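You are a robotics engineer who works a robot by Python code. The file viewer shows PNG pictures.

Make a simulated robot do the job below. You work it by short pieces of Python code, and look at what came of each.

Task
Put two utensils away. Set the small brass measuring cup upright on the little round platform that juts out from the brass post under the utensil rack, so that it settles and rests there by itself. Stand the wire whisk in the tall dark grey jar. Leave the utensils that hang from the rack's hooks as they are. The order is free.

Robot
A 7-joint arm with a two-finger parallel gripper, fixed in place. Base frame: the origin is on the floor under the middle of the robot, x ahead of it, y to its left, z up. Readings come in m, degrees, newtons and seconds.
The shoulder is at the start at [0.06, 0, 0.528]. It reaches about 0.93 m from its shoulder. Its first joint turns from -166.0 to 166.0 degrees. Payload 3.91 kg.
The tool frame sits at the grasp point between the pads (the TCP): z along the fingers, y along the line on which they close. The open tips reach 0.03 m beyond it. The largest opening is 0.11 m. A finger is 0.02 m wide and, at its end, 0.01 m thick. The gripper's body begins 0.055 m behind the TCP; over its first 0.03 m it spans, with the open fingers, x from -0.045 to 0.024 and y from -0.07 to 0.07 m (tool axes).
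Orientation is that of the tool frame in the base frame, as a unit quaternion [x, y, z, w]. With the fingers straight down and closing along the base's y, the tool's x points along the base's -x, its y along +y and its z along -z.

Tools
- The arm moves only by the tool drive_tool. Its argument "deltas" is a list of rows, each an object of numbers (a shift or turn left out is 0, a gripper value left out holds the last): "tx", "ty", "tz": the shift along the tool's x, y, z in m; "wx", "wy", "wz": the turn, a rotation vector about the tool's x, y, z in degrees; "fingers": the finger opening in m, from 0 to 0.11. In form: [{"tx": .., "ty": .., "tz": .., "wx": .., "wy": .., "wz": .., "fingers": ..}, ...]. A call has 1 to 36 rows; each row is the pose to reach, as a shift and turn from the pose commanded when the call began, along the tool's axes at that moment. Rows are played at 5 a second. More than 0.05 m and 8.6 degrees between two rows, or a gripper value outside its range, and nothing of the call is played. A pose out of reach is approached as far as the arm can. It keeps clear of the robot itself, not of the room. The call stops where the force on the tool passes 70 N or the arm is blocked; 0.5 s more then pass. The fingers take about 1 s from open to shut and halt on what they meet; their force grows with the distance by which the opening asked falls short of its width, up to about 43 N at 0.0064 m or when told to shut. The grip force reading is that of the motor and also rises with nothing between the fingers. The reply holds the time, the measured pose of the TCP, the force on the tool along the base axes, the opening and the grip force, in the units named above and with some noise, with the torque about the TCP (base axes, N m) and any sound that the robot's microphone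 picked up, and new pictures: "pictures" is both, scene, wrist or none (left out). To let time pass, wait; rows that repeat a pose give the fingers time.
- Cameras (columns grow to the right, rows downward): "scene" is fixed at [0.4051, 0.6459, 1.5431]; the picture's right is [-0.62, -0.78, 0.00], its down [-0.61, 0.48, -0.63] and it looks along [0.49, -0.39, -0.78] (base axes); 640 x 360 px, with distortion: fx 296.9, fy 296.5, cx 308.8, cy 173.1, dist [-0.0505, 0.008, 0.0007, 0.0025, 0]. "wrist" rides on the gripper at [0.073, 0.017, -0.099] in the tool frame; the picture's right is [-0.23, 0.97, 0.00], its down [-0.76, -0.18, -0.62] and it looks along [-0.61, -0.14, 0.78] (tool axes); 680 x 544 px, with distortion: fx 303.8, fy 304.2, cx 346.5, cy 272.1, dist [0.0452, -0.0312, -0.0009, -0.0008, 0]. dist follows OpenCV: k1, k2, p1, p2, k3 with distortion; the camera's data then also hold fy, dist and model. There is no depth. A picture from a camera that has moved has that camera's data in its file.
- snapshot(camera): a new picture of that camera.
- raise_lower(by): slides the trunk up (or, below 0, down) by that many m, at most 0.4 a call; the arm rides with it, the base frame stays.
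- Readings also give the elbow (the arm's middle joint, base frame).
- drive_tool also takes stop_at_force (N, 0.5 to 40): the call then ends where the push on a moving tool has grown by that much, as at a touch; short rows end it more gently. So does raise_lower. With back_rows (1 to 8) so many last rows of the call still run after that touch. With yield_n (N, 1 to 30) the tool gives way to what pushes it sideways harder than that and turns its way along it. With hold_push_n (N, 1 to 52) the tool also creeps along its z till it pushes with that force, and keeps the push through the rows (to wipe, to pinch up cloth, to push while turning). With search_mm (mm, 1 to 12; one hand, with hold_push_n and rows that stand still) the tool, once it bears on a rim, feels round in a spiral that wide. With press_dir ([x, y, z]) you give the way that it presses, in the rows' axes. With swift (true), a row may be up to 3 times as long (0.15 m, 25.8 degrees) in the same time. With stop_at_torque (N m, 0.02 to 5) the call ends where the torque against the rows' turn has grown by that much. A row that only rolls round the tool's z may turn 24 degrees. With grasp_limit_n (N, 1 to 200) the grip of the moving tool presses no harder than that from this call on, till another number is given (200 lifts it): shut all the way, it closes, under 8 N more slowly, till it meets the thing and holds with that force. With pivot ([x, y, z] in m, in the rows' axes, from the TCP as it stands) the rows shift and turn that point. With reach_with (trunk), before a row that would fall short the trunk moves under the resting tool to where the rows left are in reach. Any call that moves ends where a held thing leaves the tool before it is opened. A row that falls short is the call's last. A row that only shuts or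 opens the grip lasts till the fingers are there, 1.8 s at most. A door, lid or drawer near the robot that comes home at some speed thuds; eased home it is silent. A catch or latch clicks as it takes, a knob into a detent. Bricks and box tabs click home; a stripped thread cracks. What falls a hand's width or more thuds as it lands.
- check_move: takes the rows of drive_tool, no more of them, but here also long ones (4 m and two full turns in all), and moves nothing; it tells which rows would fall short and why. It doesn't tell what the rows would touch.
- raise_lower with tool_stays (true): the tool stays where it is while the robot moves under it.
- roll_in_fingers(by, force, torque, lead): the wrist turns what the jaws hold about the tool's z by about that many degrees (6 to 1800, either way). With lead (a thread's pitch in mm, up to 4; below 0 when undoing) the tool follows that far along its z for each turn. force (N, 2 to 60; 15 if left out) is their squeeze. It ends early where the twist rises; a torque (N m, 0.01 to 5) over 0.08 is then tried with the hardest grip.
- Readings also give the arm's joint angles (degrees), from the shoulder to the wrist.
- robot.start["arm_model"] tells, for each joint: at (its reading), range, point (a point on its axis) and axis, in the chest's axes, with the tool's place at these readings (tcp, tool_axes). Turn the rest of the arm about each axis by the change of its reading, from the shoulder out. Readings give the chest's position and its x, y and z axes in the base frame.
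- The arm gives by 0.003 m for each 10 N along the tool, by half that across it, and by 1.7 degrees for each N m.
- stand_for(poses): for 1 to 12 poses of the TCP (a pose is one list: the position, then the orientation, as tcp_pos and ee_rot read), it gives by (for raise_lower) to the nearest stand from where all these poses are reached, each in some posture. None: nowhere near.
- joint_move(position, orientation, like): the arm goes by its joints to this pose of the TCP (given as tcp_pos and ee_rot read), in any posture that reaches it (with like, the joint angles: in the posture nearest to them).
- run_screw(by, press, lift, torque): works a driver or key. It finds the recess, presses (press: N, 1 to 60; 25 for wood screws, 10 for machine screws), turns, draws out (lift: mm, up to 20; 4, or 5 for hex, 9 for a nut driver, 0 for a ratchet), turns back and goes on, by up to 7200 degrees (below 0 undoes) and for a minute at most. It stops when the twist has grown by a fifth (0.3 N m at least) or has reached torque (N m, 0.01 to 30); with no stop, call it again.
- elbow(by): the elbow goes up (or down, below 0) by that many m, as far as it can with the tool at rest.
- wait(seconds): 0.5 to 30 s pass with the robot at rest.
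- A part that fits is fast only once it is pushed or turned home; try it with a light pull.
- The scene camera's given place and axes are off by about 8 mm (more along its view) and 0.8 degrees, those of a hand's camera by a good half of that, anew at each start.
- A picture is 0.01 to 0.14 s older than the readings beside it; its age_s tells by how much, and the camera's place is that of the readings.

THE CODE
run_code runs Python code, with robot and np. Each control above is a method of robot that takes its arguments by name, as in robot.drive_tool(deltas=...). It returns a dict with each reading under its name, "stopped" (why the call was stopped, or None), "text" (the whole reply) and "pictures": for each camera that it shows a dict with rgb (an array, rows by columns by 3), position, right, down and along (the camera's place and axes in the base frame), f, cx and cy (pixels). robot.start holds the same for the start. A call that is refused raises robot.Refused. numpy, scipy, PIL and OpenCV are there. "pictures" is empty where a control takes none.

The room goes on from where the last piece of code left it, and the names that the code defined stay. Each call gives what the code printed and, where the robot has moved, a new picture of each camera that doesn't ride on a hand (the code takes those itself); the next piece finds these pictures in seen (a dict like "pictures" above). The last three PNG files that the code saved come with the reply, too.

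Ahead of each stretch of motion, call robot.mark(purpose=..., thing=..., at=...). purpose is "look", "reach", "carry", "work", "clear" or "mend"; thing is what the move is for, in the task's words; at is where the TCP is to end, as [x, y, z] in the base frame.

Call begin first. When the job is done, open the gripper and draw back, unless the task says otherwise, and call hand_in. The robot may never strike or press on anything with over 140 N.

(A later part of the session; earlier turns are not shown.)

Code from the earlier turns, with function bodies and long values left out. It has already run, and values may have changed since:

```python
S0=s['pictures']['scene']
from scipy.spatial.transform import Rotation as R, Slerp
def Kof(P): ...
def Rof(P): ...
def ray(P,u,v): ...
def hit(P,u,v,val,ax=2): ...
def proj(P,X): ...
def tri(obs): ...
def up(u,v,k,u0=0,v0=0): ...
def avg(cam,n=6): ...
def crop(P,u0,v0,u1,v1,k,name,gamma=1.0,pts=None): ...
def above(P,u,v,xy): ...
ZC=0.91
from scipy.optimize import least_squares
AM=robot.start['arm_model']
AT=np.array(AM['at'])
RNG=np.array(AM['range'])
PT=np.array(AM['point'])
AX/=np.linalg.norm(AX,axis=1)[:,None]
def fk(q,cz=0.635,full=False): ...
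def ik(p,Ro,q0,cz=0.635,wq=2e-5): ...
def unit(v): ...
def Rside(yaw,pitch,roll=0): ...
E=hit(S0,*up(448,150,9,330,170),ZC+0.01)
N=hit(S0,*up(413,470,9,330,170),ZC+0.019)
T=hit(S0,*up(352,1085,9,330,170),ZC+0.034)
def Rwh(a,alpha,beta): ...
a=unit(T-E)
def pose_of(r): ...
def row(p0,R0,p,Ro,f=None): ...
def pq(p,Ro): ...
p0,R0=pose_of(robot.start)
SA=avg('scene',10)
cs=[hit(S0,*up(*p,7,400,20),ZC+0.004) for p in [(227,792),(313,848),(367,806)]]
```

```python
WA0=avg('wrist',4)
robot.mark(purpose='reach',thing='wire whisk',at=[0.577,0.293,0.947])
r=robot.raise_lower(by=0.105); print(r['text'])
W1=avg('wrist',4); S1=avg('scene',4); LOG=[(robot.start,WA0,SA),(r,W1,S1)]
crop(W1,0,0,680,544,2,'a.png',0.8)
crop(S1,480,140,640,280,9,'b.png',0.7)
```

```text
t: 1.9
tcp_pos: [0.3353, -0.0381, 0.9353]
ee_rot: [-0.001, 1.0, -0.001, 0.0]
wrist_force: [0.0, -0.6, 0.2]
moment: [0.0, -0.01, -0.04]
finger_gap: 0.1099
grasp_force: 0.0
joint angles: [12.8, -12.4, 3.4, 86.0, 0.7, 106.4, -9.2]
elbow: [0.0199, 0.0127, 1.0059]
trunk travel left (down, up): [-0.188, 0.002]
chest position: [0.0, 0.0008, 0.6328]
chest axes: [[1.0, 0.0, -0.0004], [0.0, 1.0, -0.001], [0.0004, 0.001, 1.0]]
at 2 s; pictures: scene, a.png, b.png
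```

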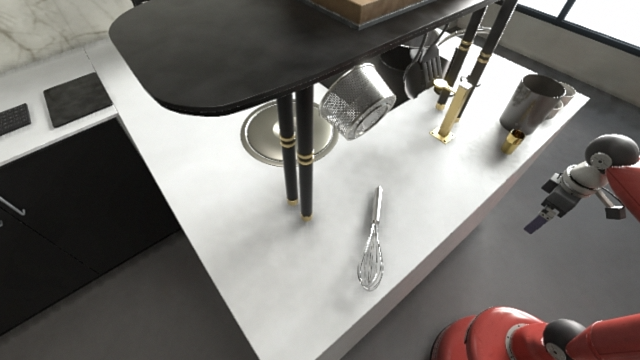

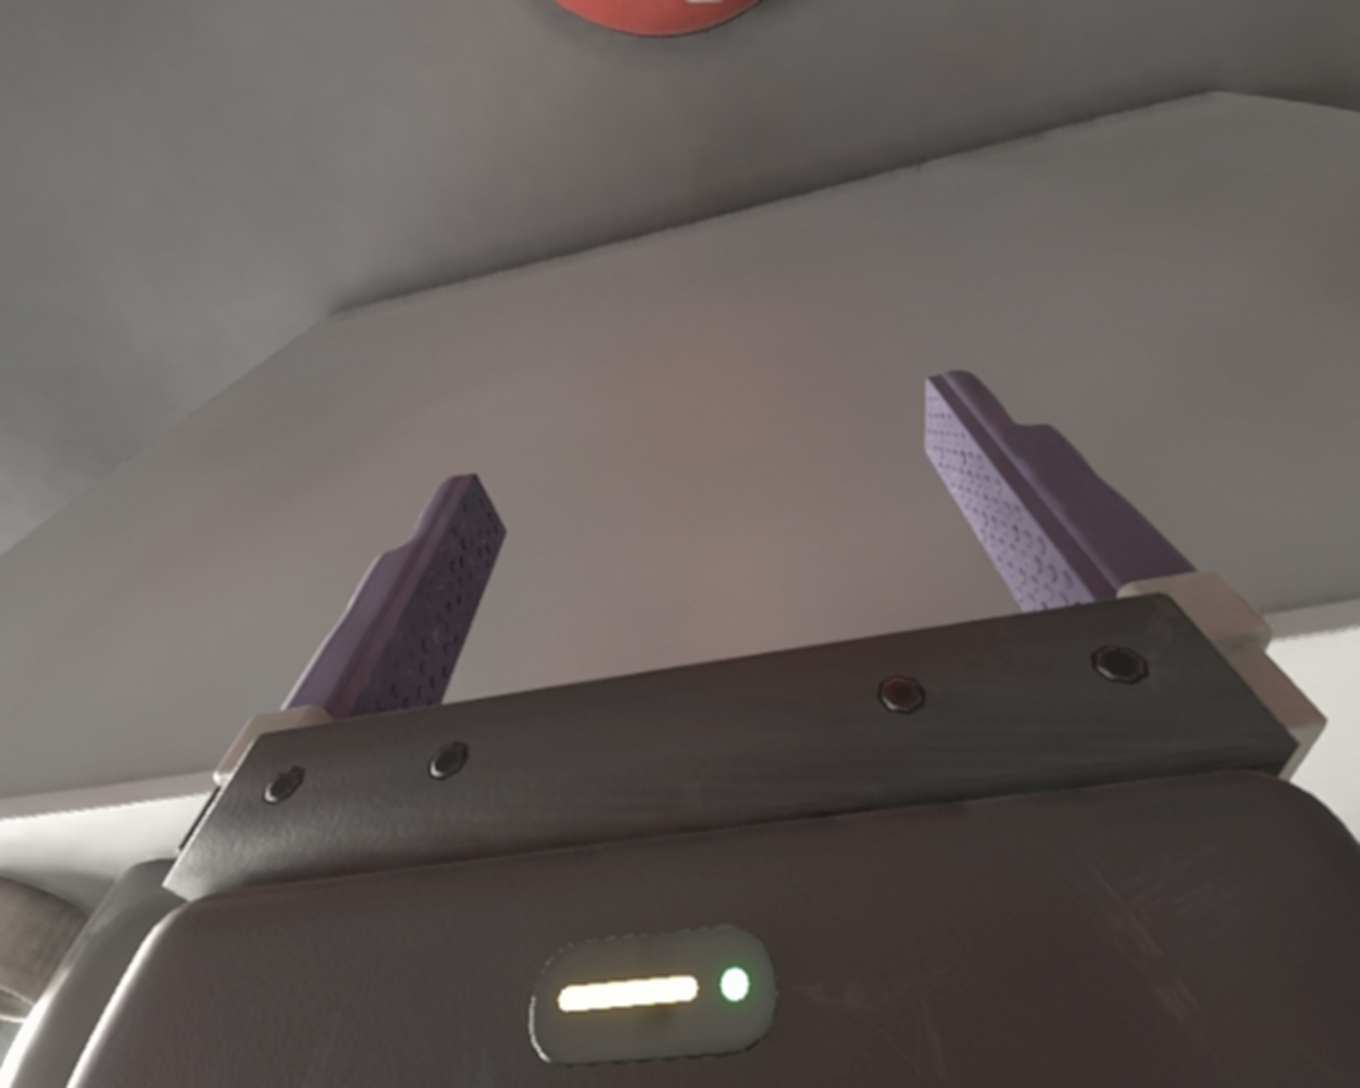

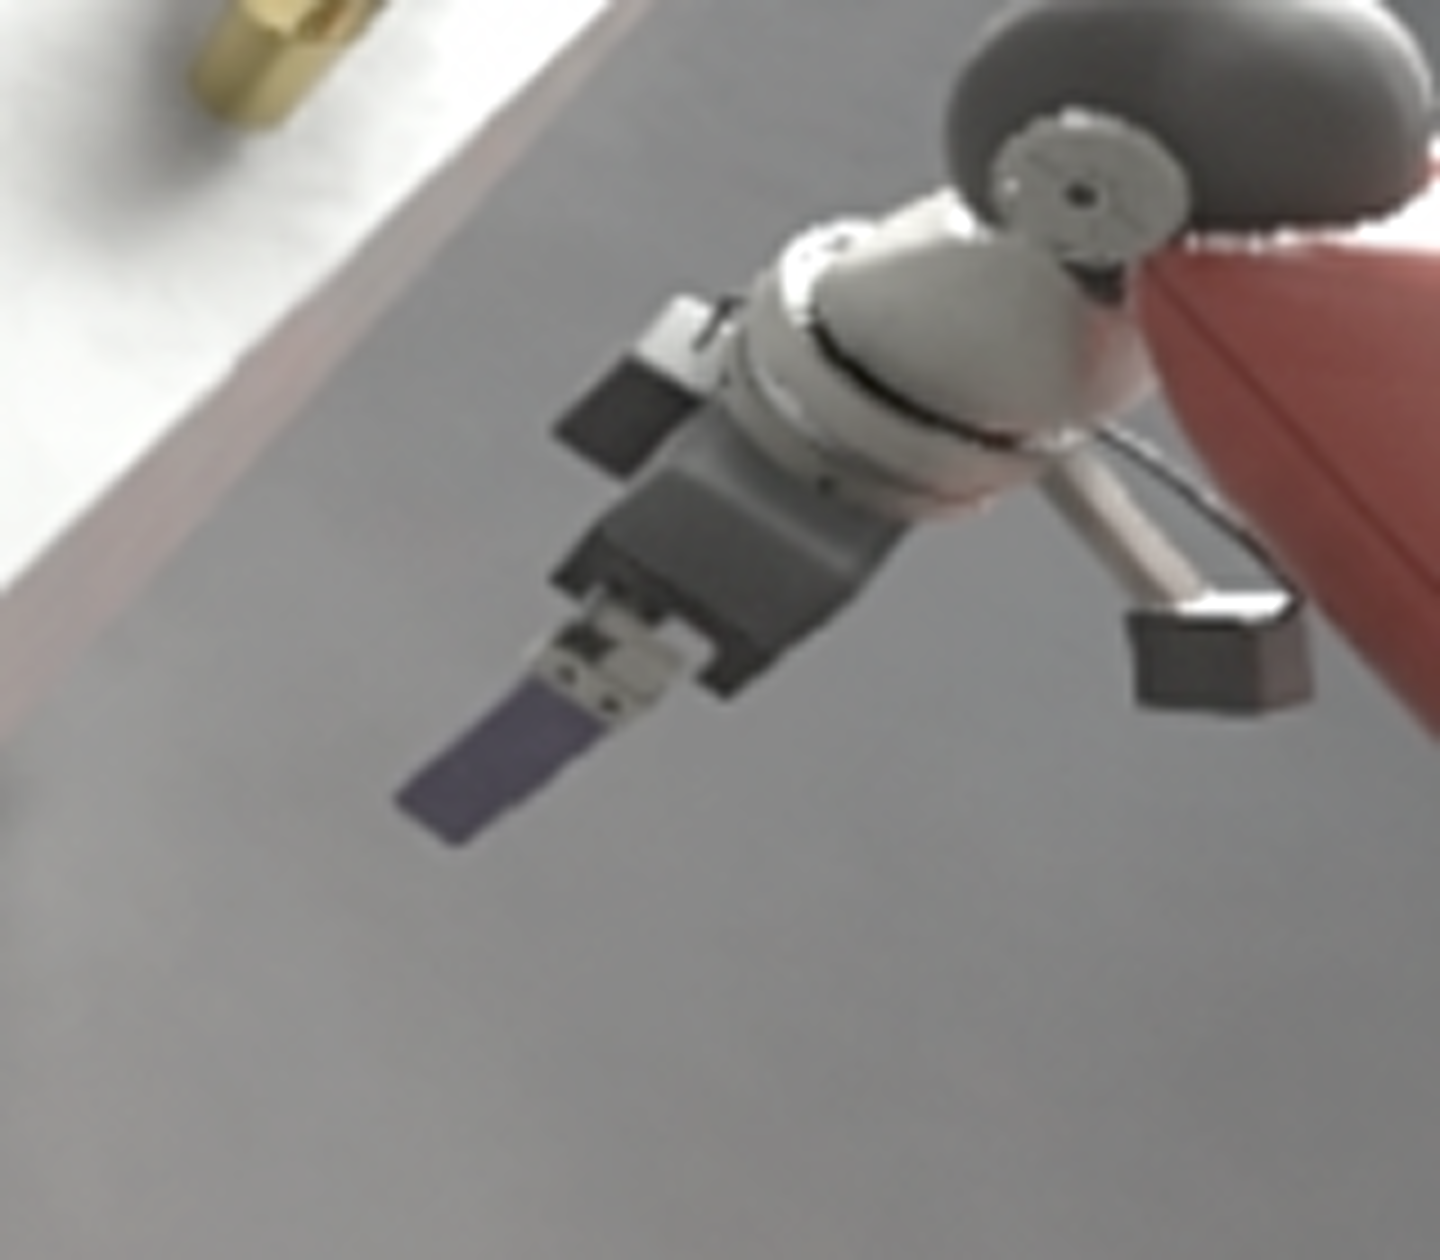

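```python
for xx in (0.445,0.455): print([hit(W1,*up(*p,2),xx,0) for p in [(2,820),(200,797),(1280,640),(1355,629)]])
p1,R1=pose_of(r)
tips=np.array([[sx*0.01,sy*0.055,0.03] for sy in(-1,1) for sx in (1,-1)])
print((proj(W1,p1+tips@R1.T)+.5)*2-.5)
print((proj(S1,p1+np.array([[.01,.065,.03],[-.01,.065,.03],[.024,.06,-.055],[-.024,.06,-.055],[-.045,.01,-.075],[.073,.017,-.099]])@R1.T)-[480,140]+.5)*9)
from scipy.interpolate import PchipInterpolator
from scipy.spatial.transform import RotationSpline
def path(cur,wps,v=0.035,w=6.5,f0=None,ease=True,nmin=2):
    """cur: reading; wps: list of (p,R,fingers or None). Smooth rows through them."""
    p0,R0=pose_of(cur); P=[p0]+[np.array(x[0],float) for x in wps]; Rs=[R0]+[x[1] for x in wps]
    F=[cur['finger_gap'] if f0 is None else f0]
    for x in wps: F.append(F[-1] if x[2] is None else x[2])
    usef=any(x[2] is not None for x in wps)
    s=[0]
    for i in range(1,len(P)):
        s.append(s[-1]+max(np.linalg.norm(P[i]-P[i-1])/v,np.degrees(R.from_matrix(Rs[i-1].T@Rs[i]).magnitude())/w,0.3))
    s=np.array(s); pi=PchipInterpolator(s,np.array(P))
    ri=RotationSpline(s,R.from_matrix(Rs)) if len(P)>2 else Slerp(s,R.from_matrix(Rs))
    n=max(nmin,int(np.ceil(s[-1]))+(2 if ease else 0))
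    wt=np.ones(n)
    if ease and n>=4: wt[[0,-1]]=0.33; wt[[1,-2]]=0.67
    ts=np.minimum(np.cumsum(wt)/wt.sum()*s[-1],s[-1])
    poses=[(pi(t),ri(t).as_matrix()) for t in ts]
    rows=[row(p0,R0,a_,b_,np.interp(t,s,F).clip(0,0.11) if usef else None) for (a_,b_),t in zip(poses,ts)]
    return rows,poses
def camat(p,Ro):
    pr,Rr=pose_of(LOG[1][0]); P={k:v for k,v in W1.items() if k!='rgb'}
    P['position']=p+Ro@(Rr.T@(W1['position']-pr))
    for k in('right','down','along'): P[k]=Ro@(Rr.T@W1[k])
    return P
G=N-0.012*a
RA=R.from_euler('z',12,degrees=True).as_matrix()@Rwh(a,15,36); pA=np.array([0.465,0.235,1.015])
Rm=Slerp([0,1],R.from_matrix([R1,RA]))(0.5).as_matrix()
rows,poses=path(r,[([0.39,0.09,0.99],Rm,0.08),(pA,RA,0.05)])
print(len(rows),robot.check_move(deltas=rows)['text'])
print(proj(camat(pA,RA),[E,N,T]))
for al,be in ((15,22),(15,25),(15,28),(20,22),(20,25)):
    Rg=Rwh(a,al,be); print(al,be,robot.check_move(deltas=rows+[row(p1,R1,G-0.02*Rg[:,2],Rg)])['text'])
```

```text
[array([ 0.445 , -0.3708,  0.9033]), array([ 0.445 , -0.2663,  0.9035]), array([0.445 , 0.1281, 0.9003]), array([0.445 , 0.15  , 0.9005])]
[array([ 0.455 , -0.39  ,  0.8962]), array([ 0.455 , -0.2798,  0.8963]), array([0.455 , 0.1361, 0.893 ]), array([0.455 , 0.1593, 0.8932])]
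[[460.8384 467.653 ]
 [495.9976 531.1266]
 [922.4304 368.687 ]
 [922.1467 447.4068]]
[[ 459.857   858.0709]
 [ 389.8187  806.5995]
 [ 725.4619  723.2967]
 [ 534.7566  593.386 ]
 [ 590.2433  393.1004]
 [1141.4534  667.1653]]
12 every row is in reach
[[ 405.5369  254.4963]
 [ 417.6768  147.1019]
 [ 439.8876 -165.7438]]
15 22 every row is in reach
15 25 every row is in reach
15 28 every row is in reach
20 22 every row is in reach
20 25 every row is in reach
at 2 s; pictures: scene
```

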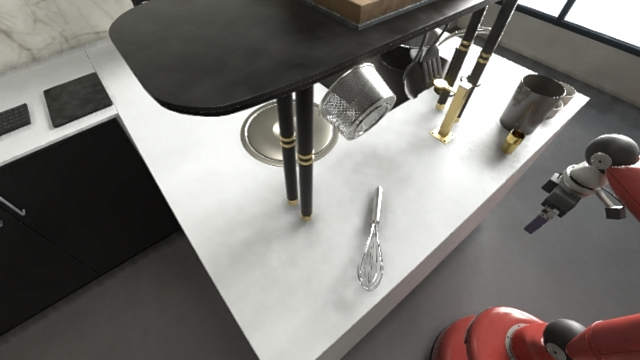

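```python
def look(r,n=4,g=1.0):
    W=avg('wrist',n);S=avg('scene',n);LOG.append((r,W,S));crop(W,0,0,680,544,2,'w.png',g);return W,S
r=robot.drive_tool(deltas=rows); print(r['text'])
W2,S2=look(r)
crop(S2,330,100,530,300,7,'b.png',0.8)
```

```text
t: 5.7
tcp_pos: [0.464, 0.2334, 1.0164]
ee_rot: [0.376, 0.871, 0.259, 0.181]
wrist_force: [0.5, 0.6, -0.5]
moment: [-0.02, 0.03, 0.01]
finger_gap: 0.0491
grasp_force: 0.0
joint angles: [1.6, 0.2, 31.1, 66.2, 1.2, 76.6, 76.3]
elbow: [0.096, 0.0171, 1.0067]
joints allow a turn about the tool's z of: [90.0, -240.0]
trunk travel left (down, up): [-0.188, 0.002]
chest position: [-0.0001, 0.0018, 0.6323]
chest axes: [[1.0, 0.0, -0.0009], [0.0, 1.0, -0.0018], [0.0009, 0.0018, 1.0]]
at 6 s; pictures: scene, w.png, b.png
```

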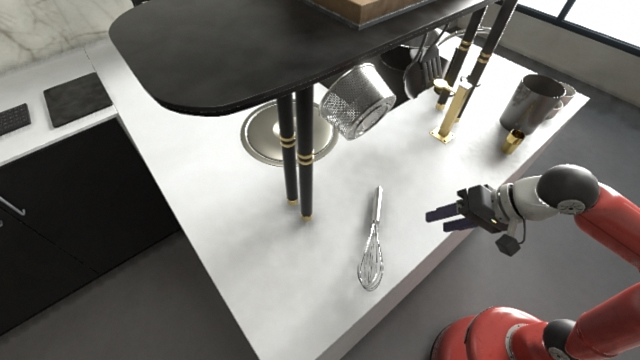

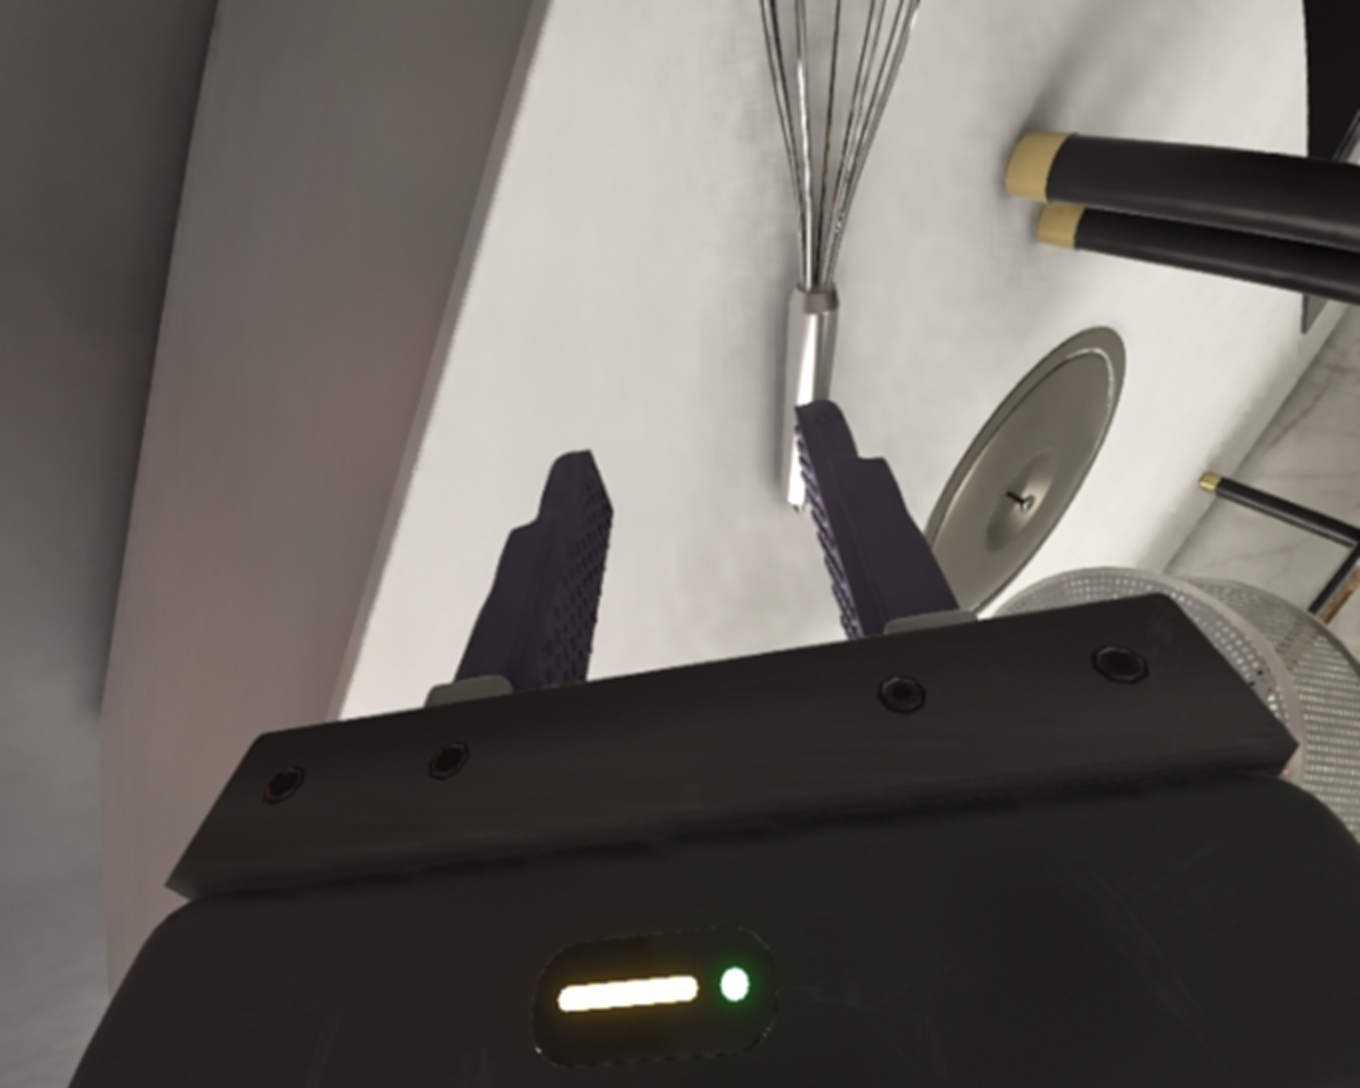

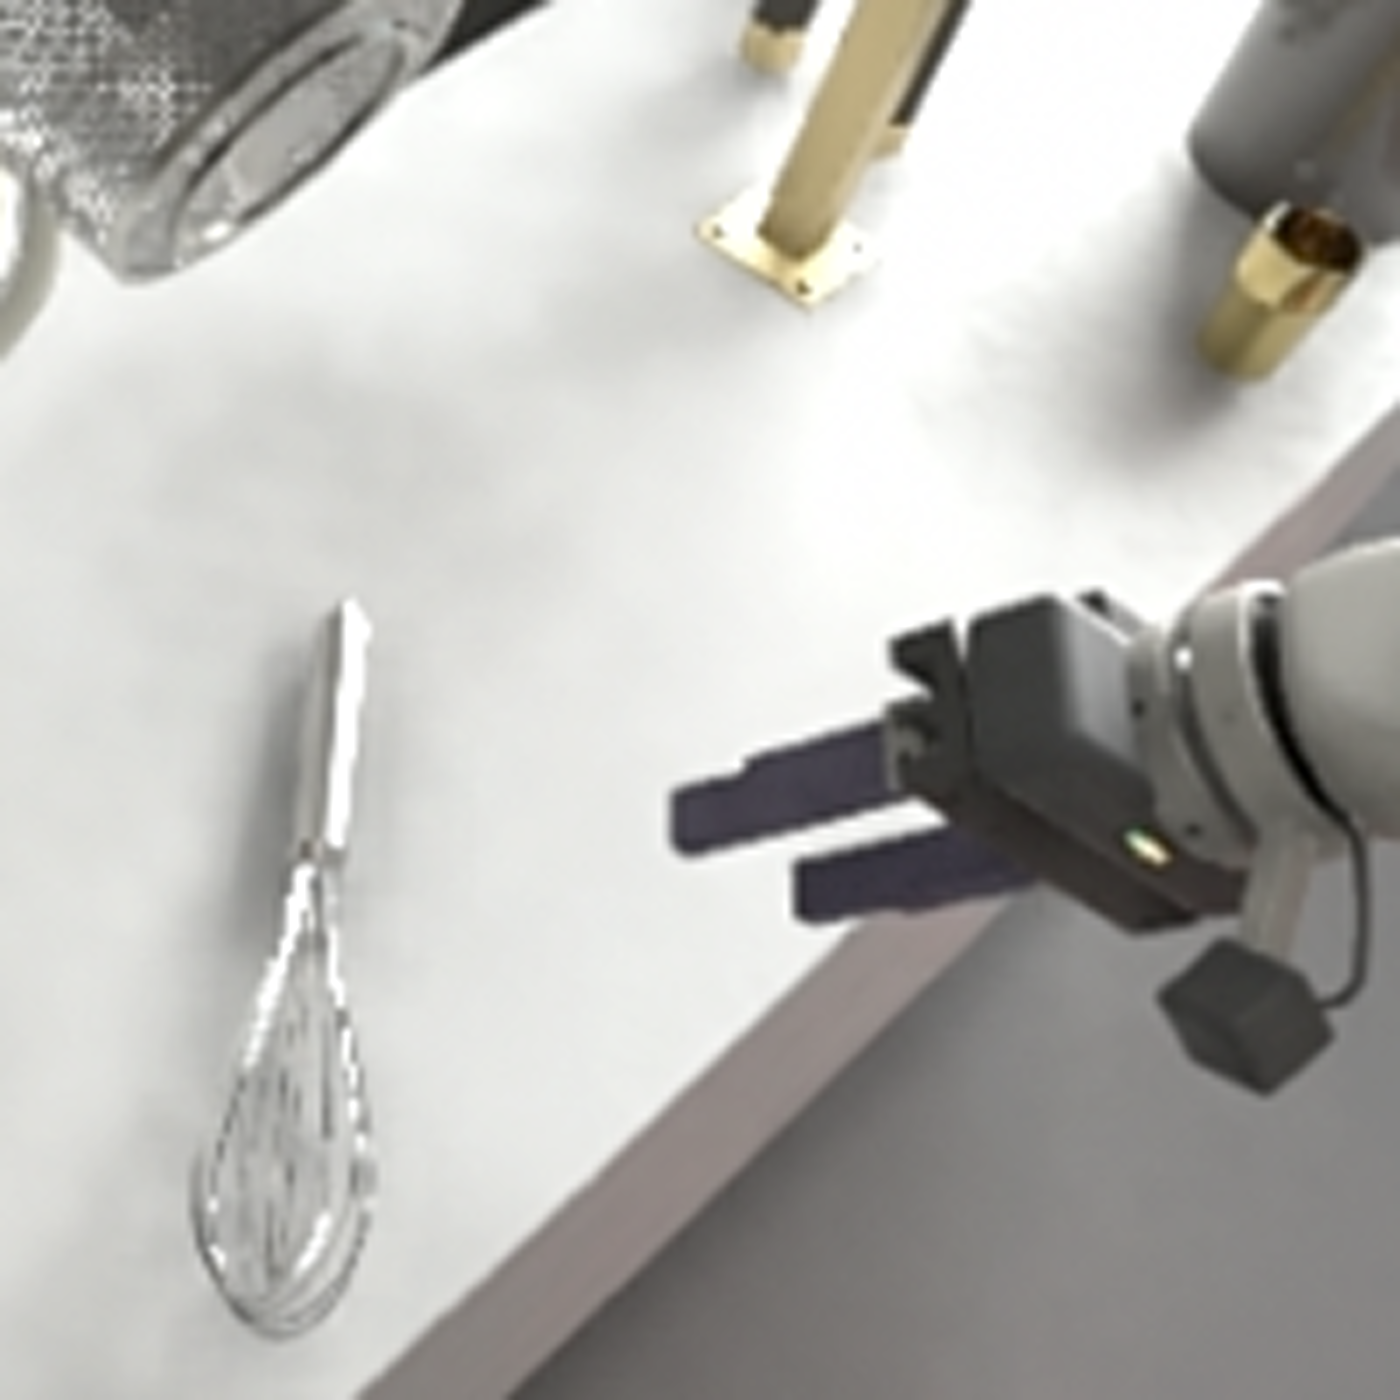

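```python
print('neck',tri([(W2,*up(814,296,2)),(S0,*up(413,470,9,330,170))]))
print('end',tri([(W2,*up(800,510,2)),(S0,*up(448,150,9,330,170))]))
print('legL1',tri([(W2,*up(1018,166,2)),(S0,*up(920,652,3))]))
print('legL2',tri([(W2,*up(1045,222,2)),(S0,*up(878,605,3))]))
for xx in (0.445,0.455): print([hit(W2,*up(*p,2),xx,0) for p in [(549,2),(440,383),(340,718)]])
crop(W2,260,120,460,290,7,'a.png',0.7)
crop(W1,200,170,540,290,5,'b.png',0.7)
crop(SA,270,130,330,230,12,'c.png',0.9)
```

```text
neck (array([0.582 , 0.3019, 0.9166]), [array([0.9, 2.2]), array([-0.1,  0.8])])
end (array([0.6533, 0.2102, 0.9092]), [array([0.2, 0.5]), array([-0.1,  0.2])])
legL1 (array([0.7072, 0.4135, 0.8957]), [array([-0.2, -0.7]), array([ 0.1, -0.3])])
legL2 (array([0.7683, 0.4119, 0.8932]), [array([-0.2, -0.8]), array([ 0.1, -0.4])])
[array([0.445 , 0.3224, 0.9217]), array([0.445 , 0.2292, 0.9219]), array([0.445 , 0.1107, 0.9217])]
[array([0.455 , 0.3301, 0.8971]), array([0.455 , 0.2236, 0.8973]), array([0.455 , 0.0882, 0.897 ])]
at 6 s; pictures: a.png, b.png, c.png
```

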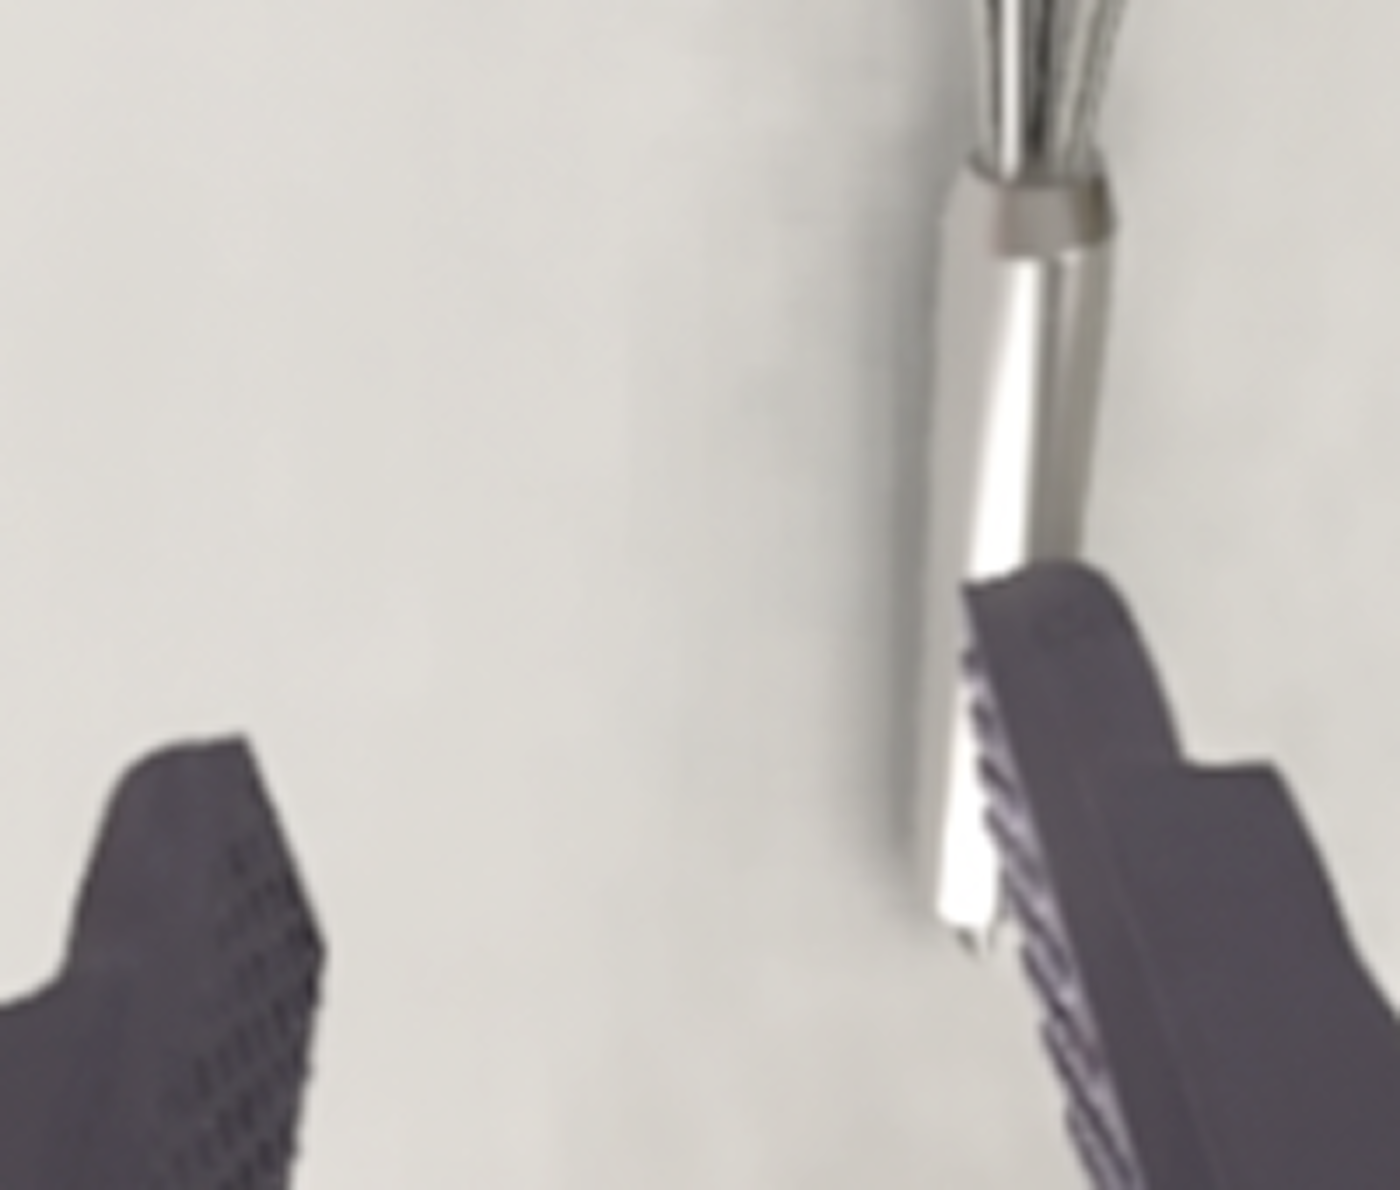

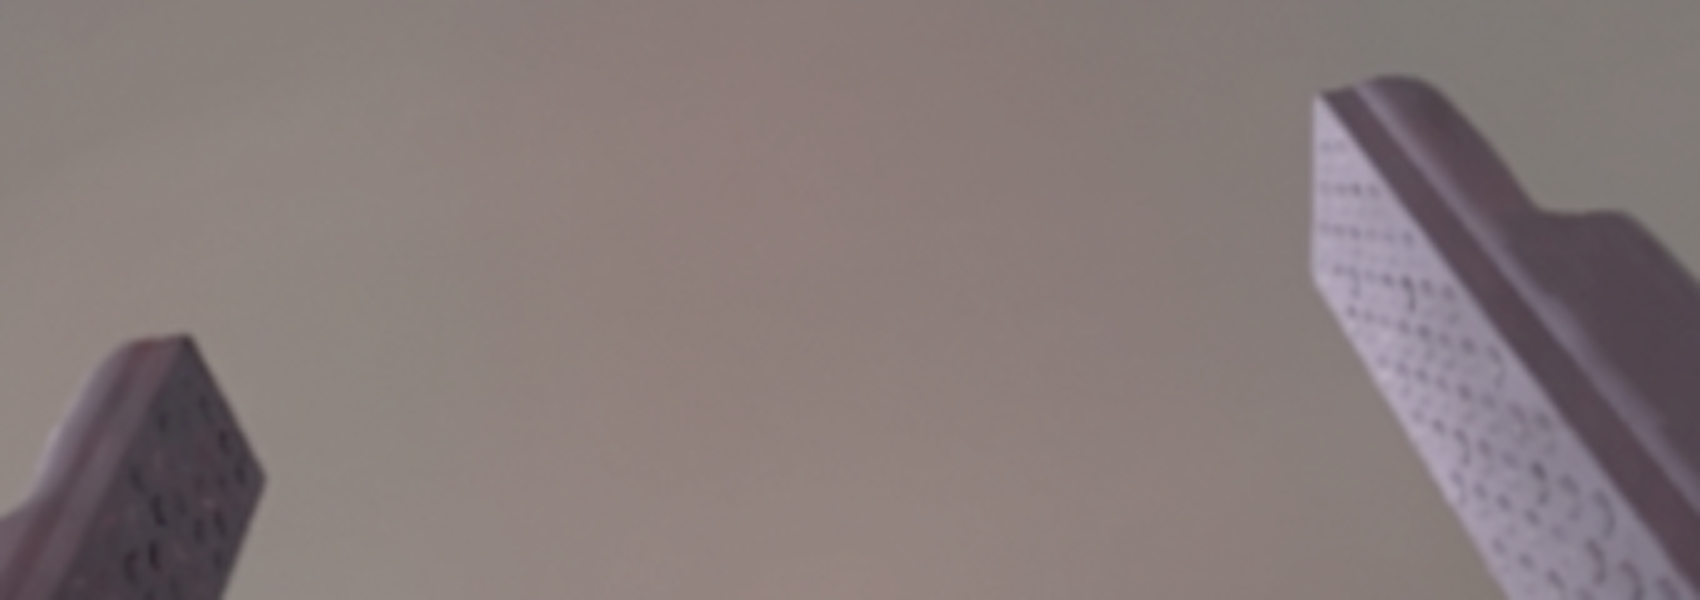

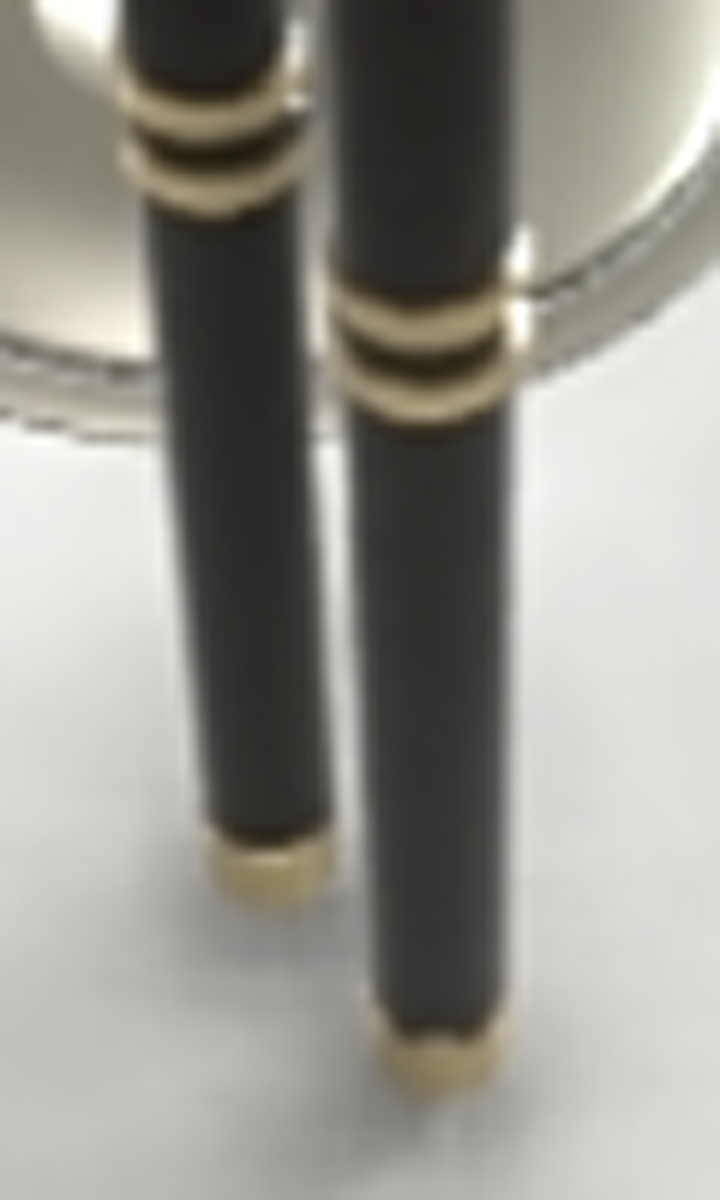

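```python
ZC=0.895
N=np.array([0.582,0.3019,0.9166]);E=np.array([0.6533,0.2102,0.907]);a=unit(N-E)
G=N-0.013*a
RB=Rwh(a,15,27); pB=G-(0.02+0.045)*RB[:,2]
rows,poses=path(r,[(pB,RB,0.04)],v=0.025)
p2,R2=pose_of(r)
print(pB,len(rows),robot.check_move(deltas=rows)['text'])
for al,be in ((15,16),(15,18),(15,20),(15,22)):
    Rg=Rwh(a,al,be); print(al,be,robot.check_move(deltas=rows+[row(p2,R2,G-0.02*Rg[:,2],Rg)])['text'],ik(G-0.02*Rg[:,2],Rg,np.array(r['joint angles']),0.633))
r=robot.drive_tool(deltas=rows); print(r['text'])
W3,S3=look(r)
crop(S3,330,100,530,300,7,'b.png',0.8)
crop(W3,260,140,460,340,6,'a.png',0.9)
```

```text
[0.56   0.2838 0.9727] 7 every row is in reach
15 16 would fall short: row 8 (row 8: the arm is stretched; short by 0.018 m and 4.0 degrees; no clear posture reaches the last pose from here; it does with the tool turned by [28.0, -5.0, 9.0] degrees about the base axes; with reach_with the robot looks for a place from which the rows are in reach) (array([-30.2449,  41.6993,  13.9868,  12.1924, -21.5488, 109.0996,
        84.0051]), np.float64(0.006954334500052062))
15 18 would fall short: row 8 (row 8: the arm is stretched; short by 0.006 m and 1.0 degrees; no clear posture reaches the last pose from here; it does with the tool turned by [28.0, -5.0, 10.0] degrees about the base axes; with reach_with the robot looks for a place from which the rows are in reach) (array([-30.1187,  41.2303,  13.6628,  12.7734, -20.909 , 107.638 ,
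        84.5786]), np.float64(0.0011636628370457719))
15 20 every row is in reach (array([-26.8756,  34.7706,  17.4424,  26.3587, -21.3369,  99.5334,
        87.8763]), np.float64(4.6520338627711865e-05))
15 22 every row is in reach (array([-24.7166,  31.3099,  19.4035,  33.4937, -21.277 ,  94.381 ,
        89.7241]), np.float64(2.708219437609046e-05))
t: 7.9
tcp_pos: [0.5604, 0.2847, 0.9735]
ee_rot: [0.46, 0.853, 0.167, 0.182]
wrist_force: [0.2, -0.4, 0.0]
moment: [-0.02, -0.01, -0.02]
finger_gap: 0.0389
grasp_force: 0.0
joint angles: [-19.9, 26.9, 30.4, 35.7, -27.2, 93.5, 93.0]
elbow: [0.2418, 0.0843, 0.954]
joints allow a turn about the tool's z of: [80.0, -270.0]
trunk travel left (down, up): [-0.188, 0.002]
chest position: [0.001, 0.0015, 0.6335]
chest axes: [[1.0, 0.0, -0.0021], [0.0, 1.0, -0.0024], [0.0021, 0.0024, 1.0]]
at 8 s; pictures: scene, w.png, b.png, a.png
```

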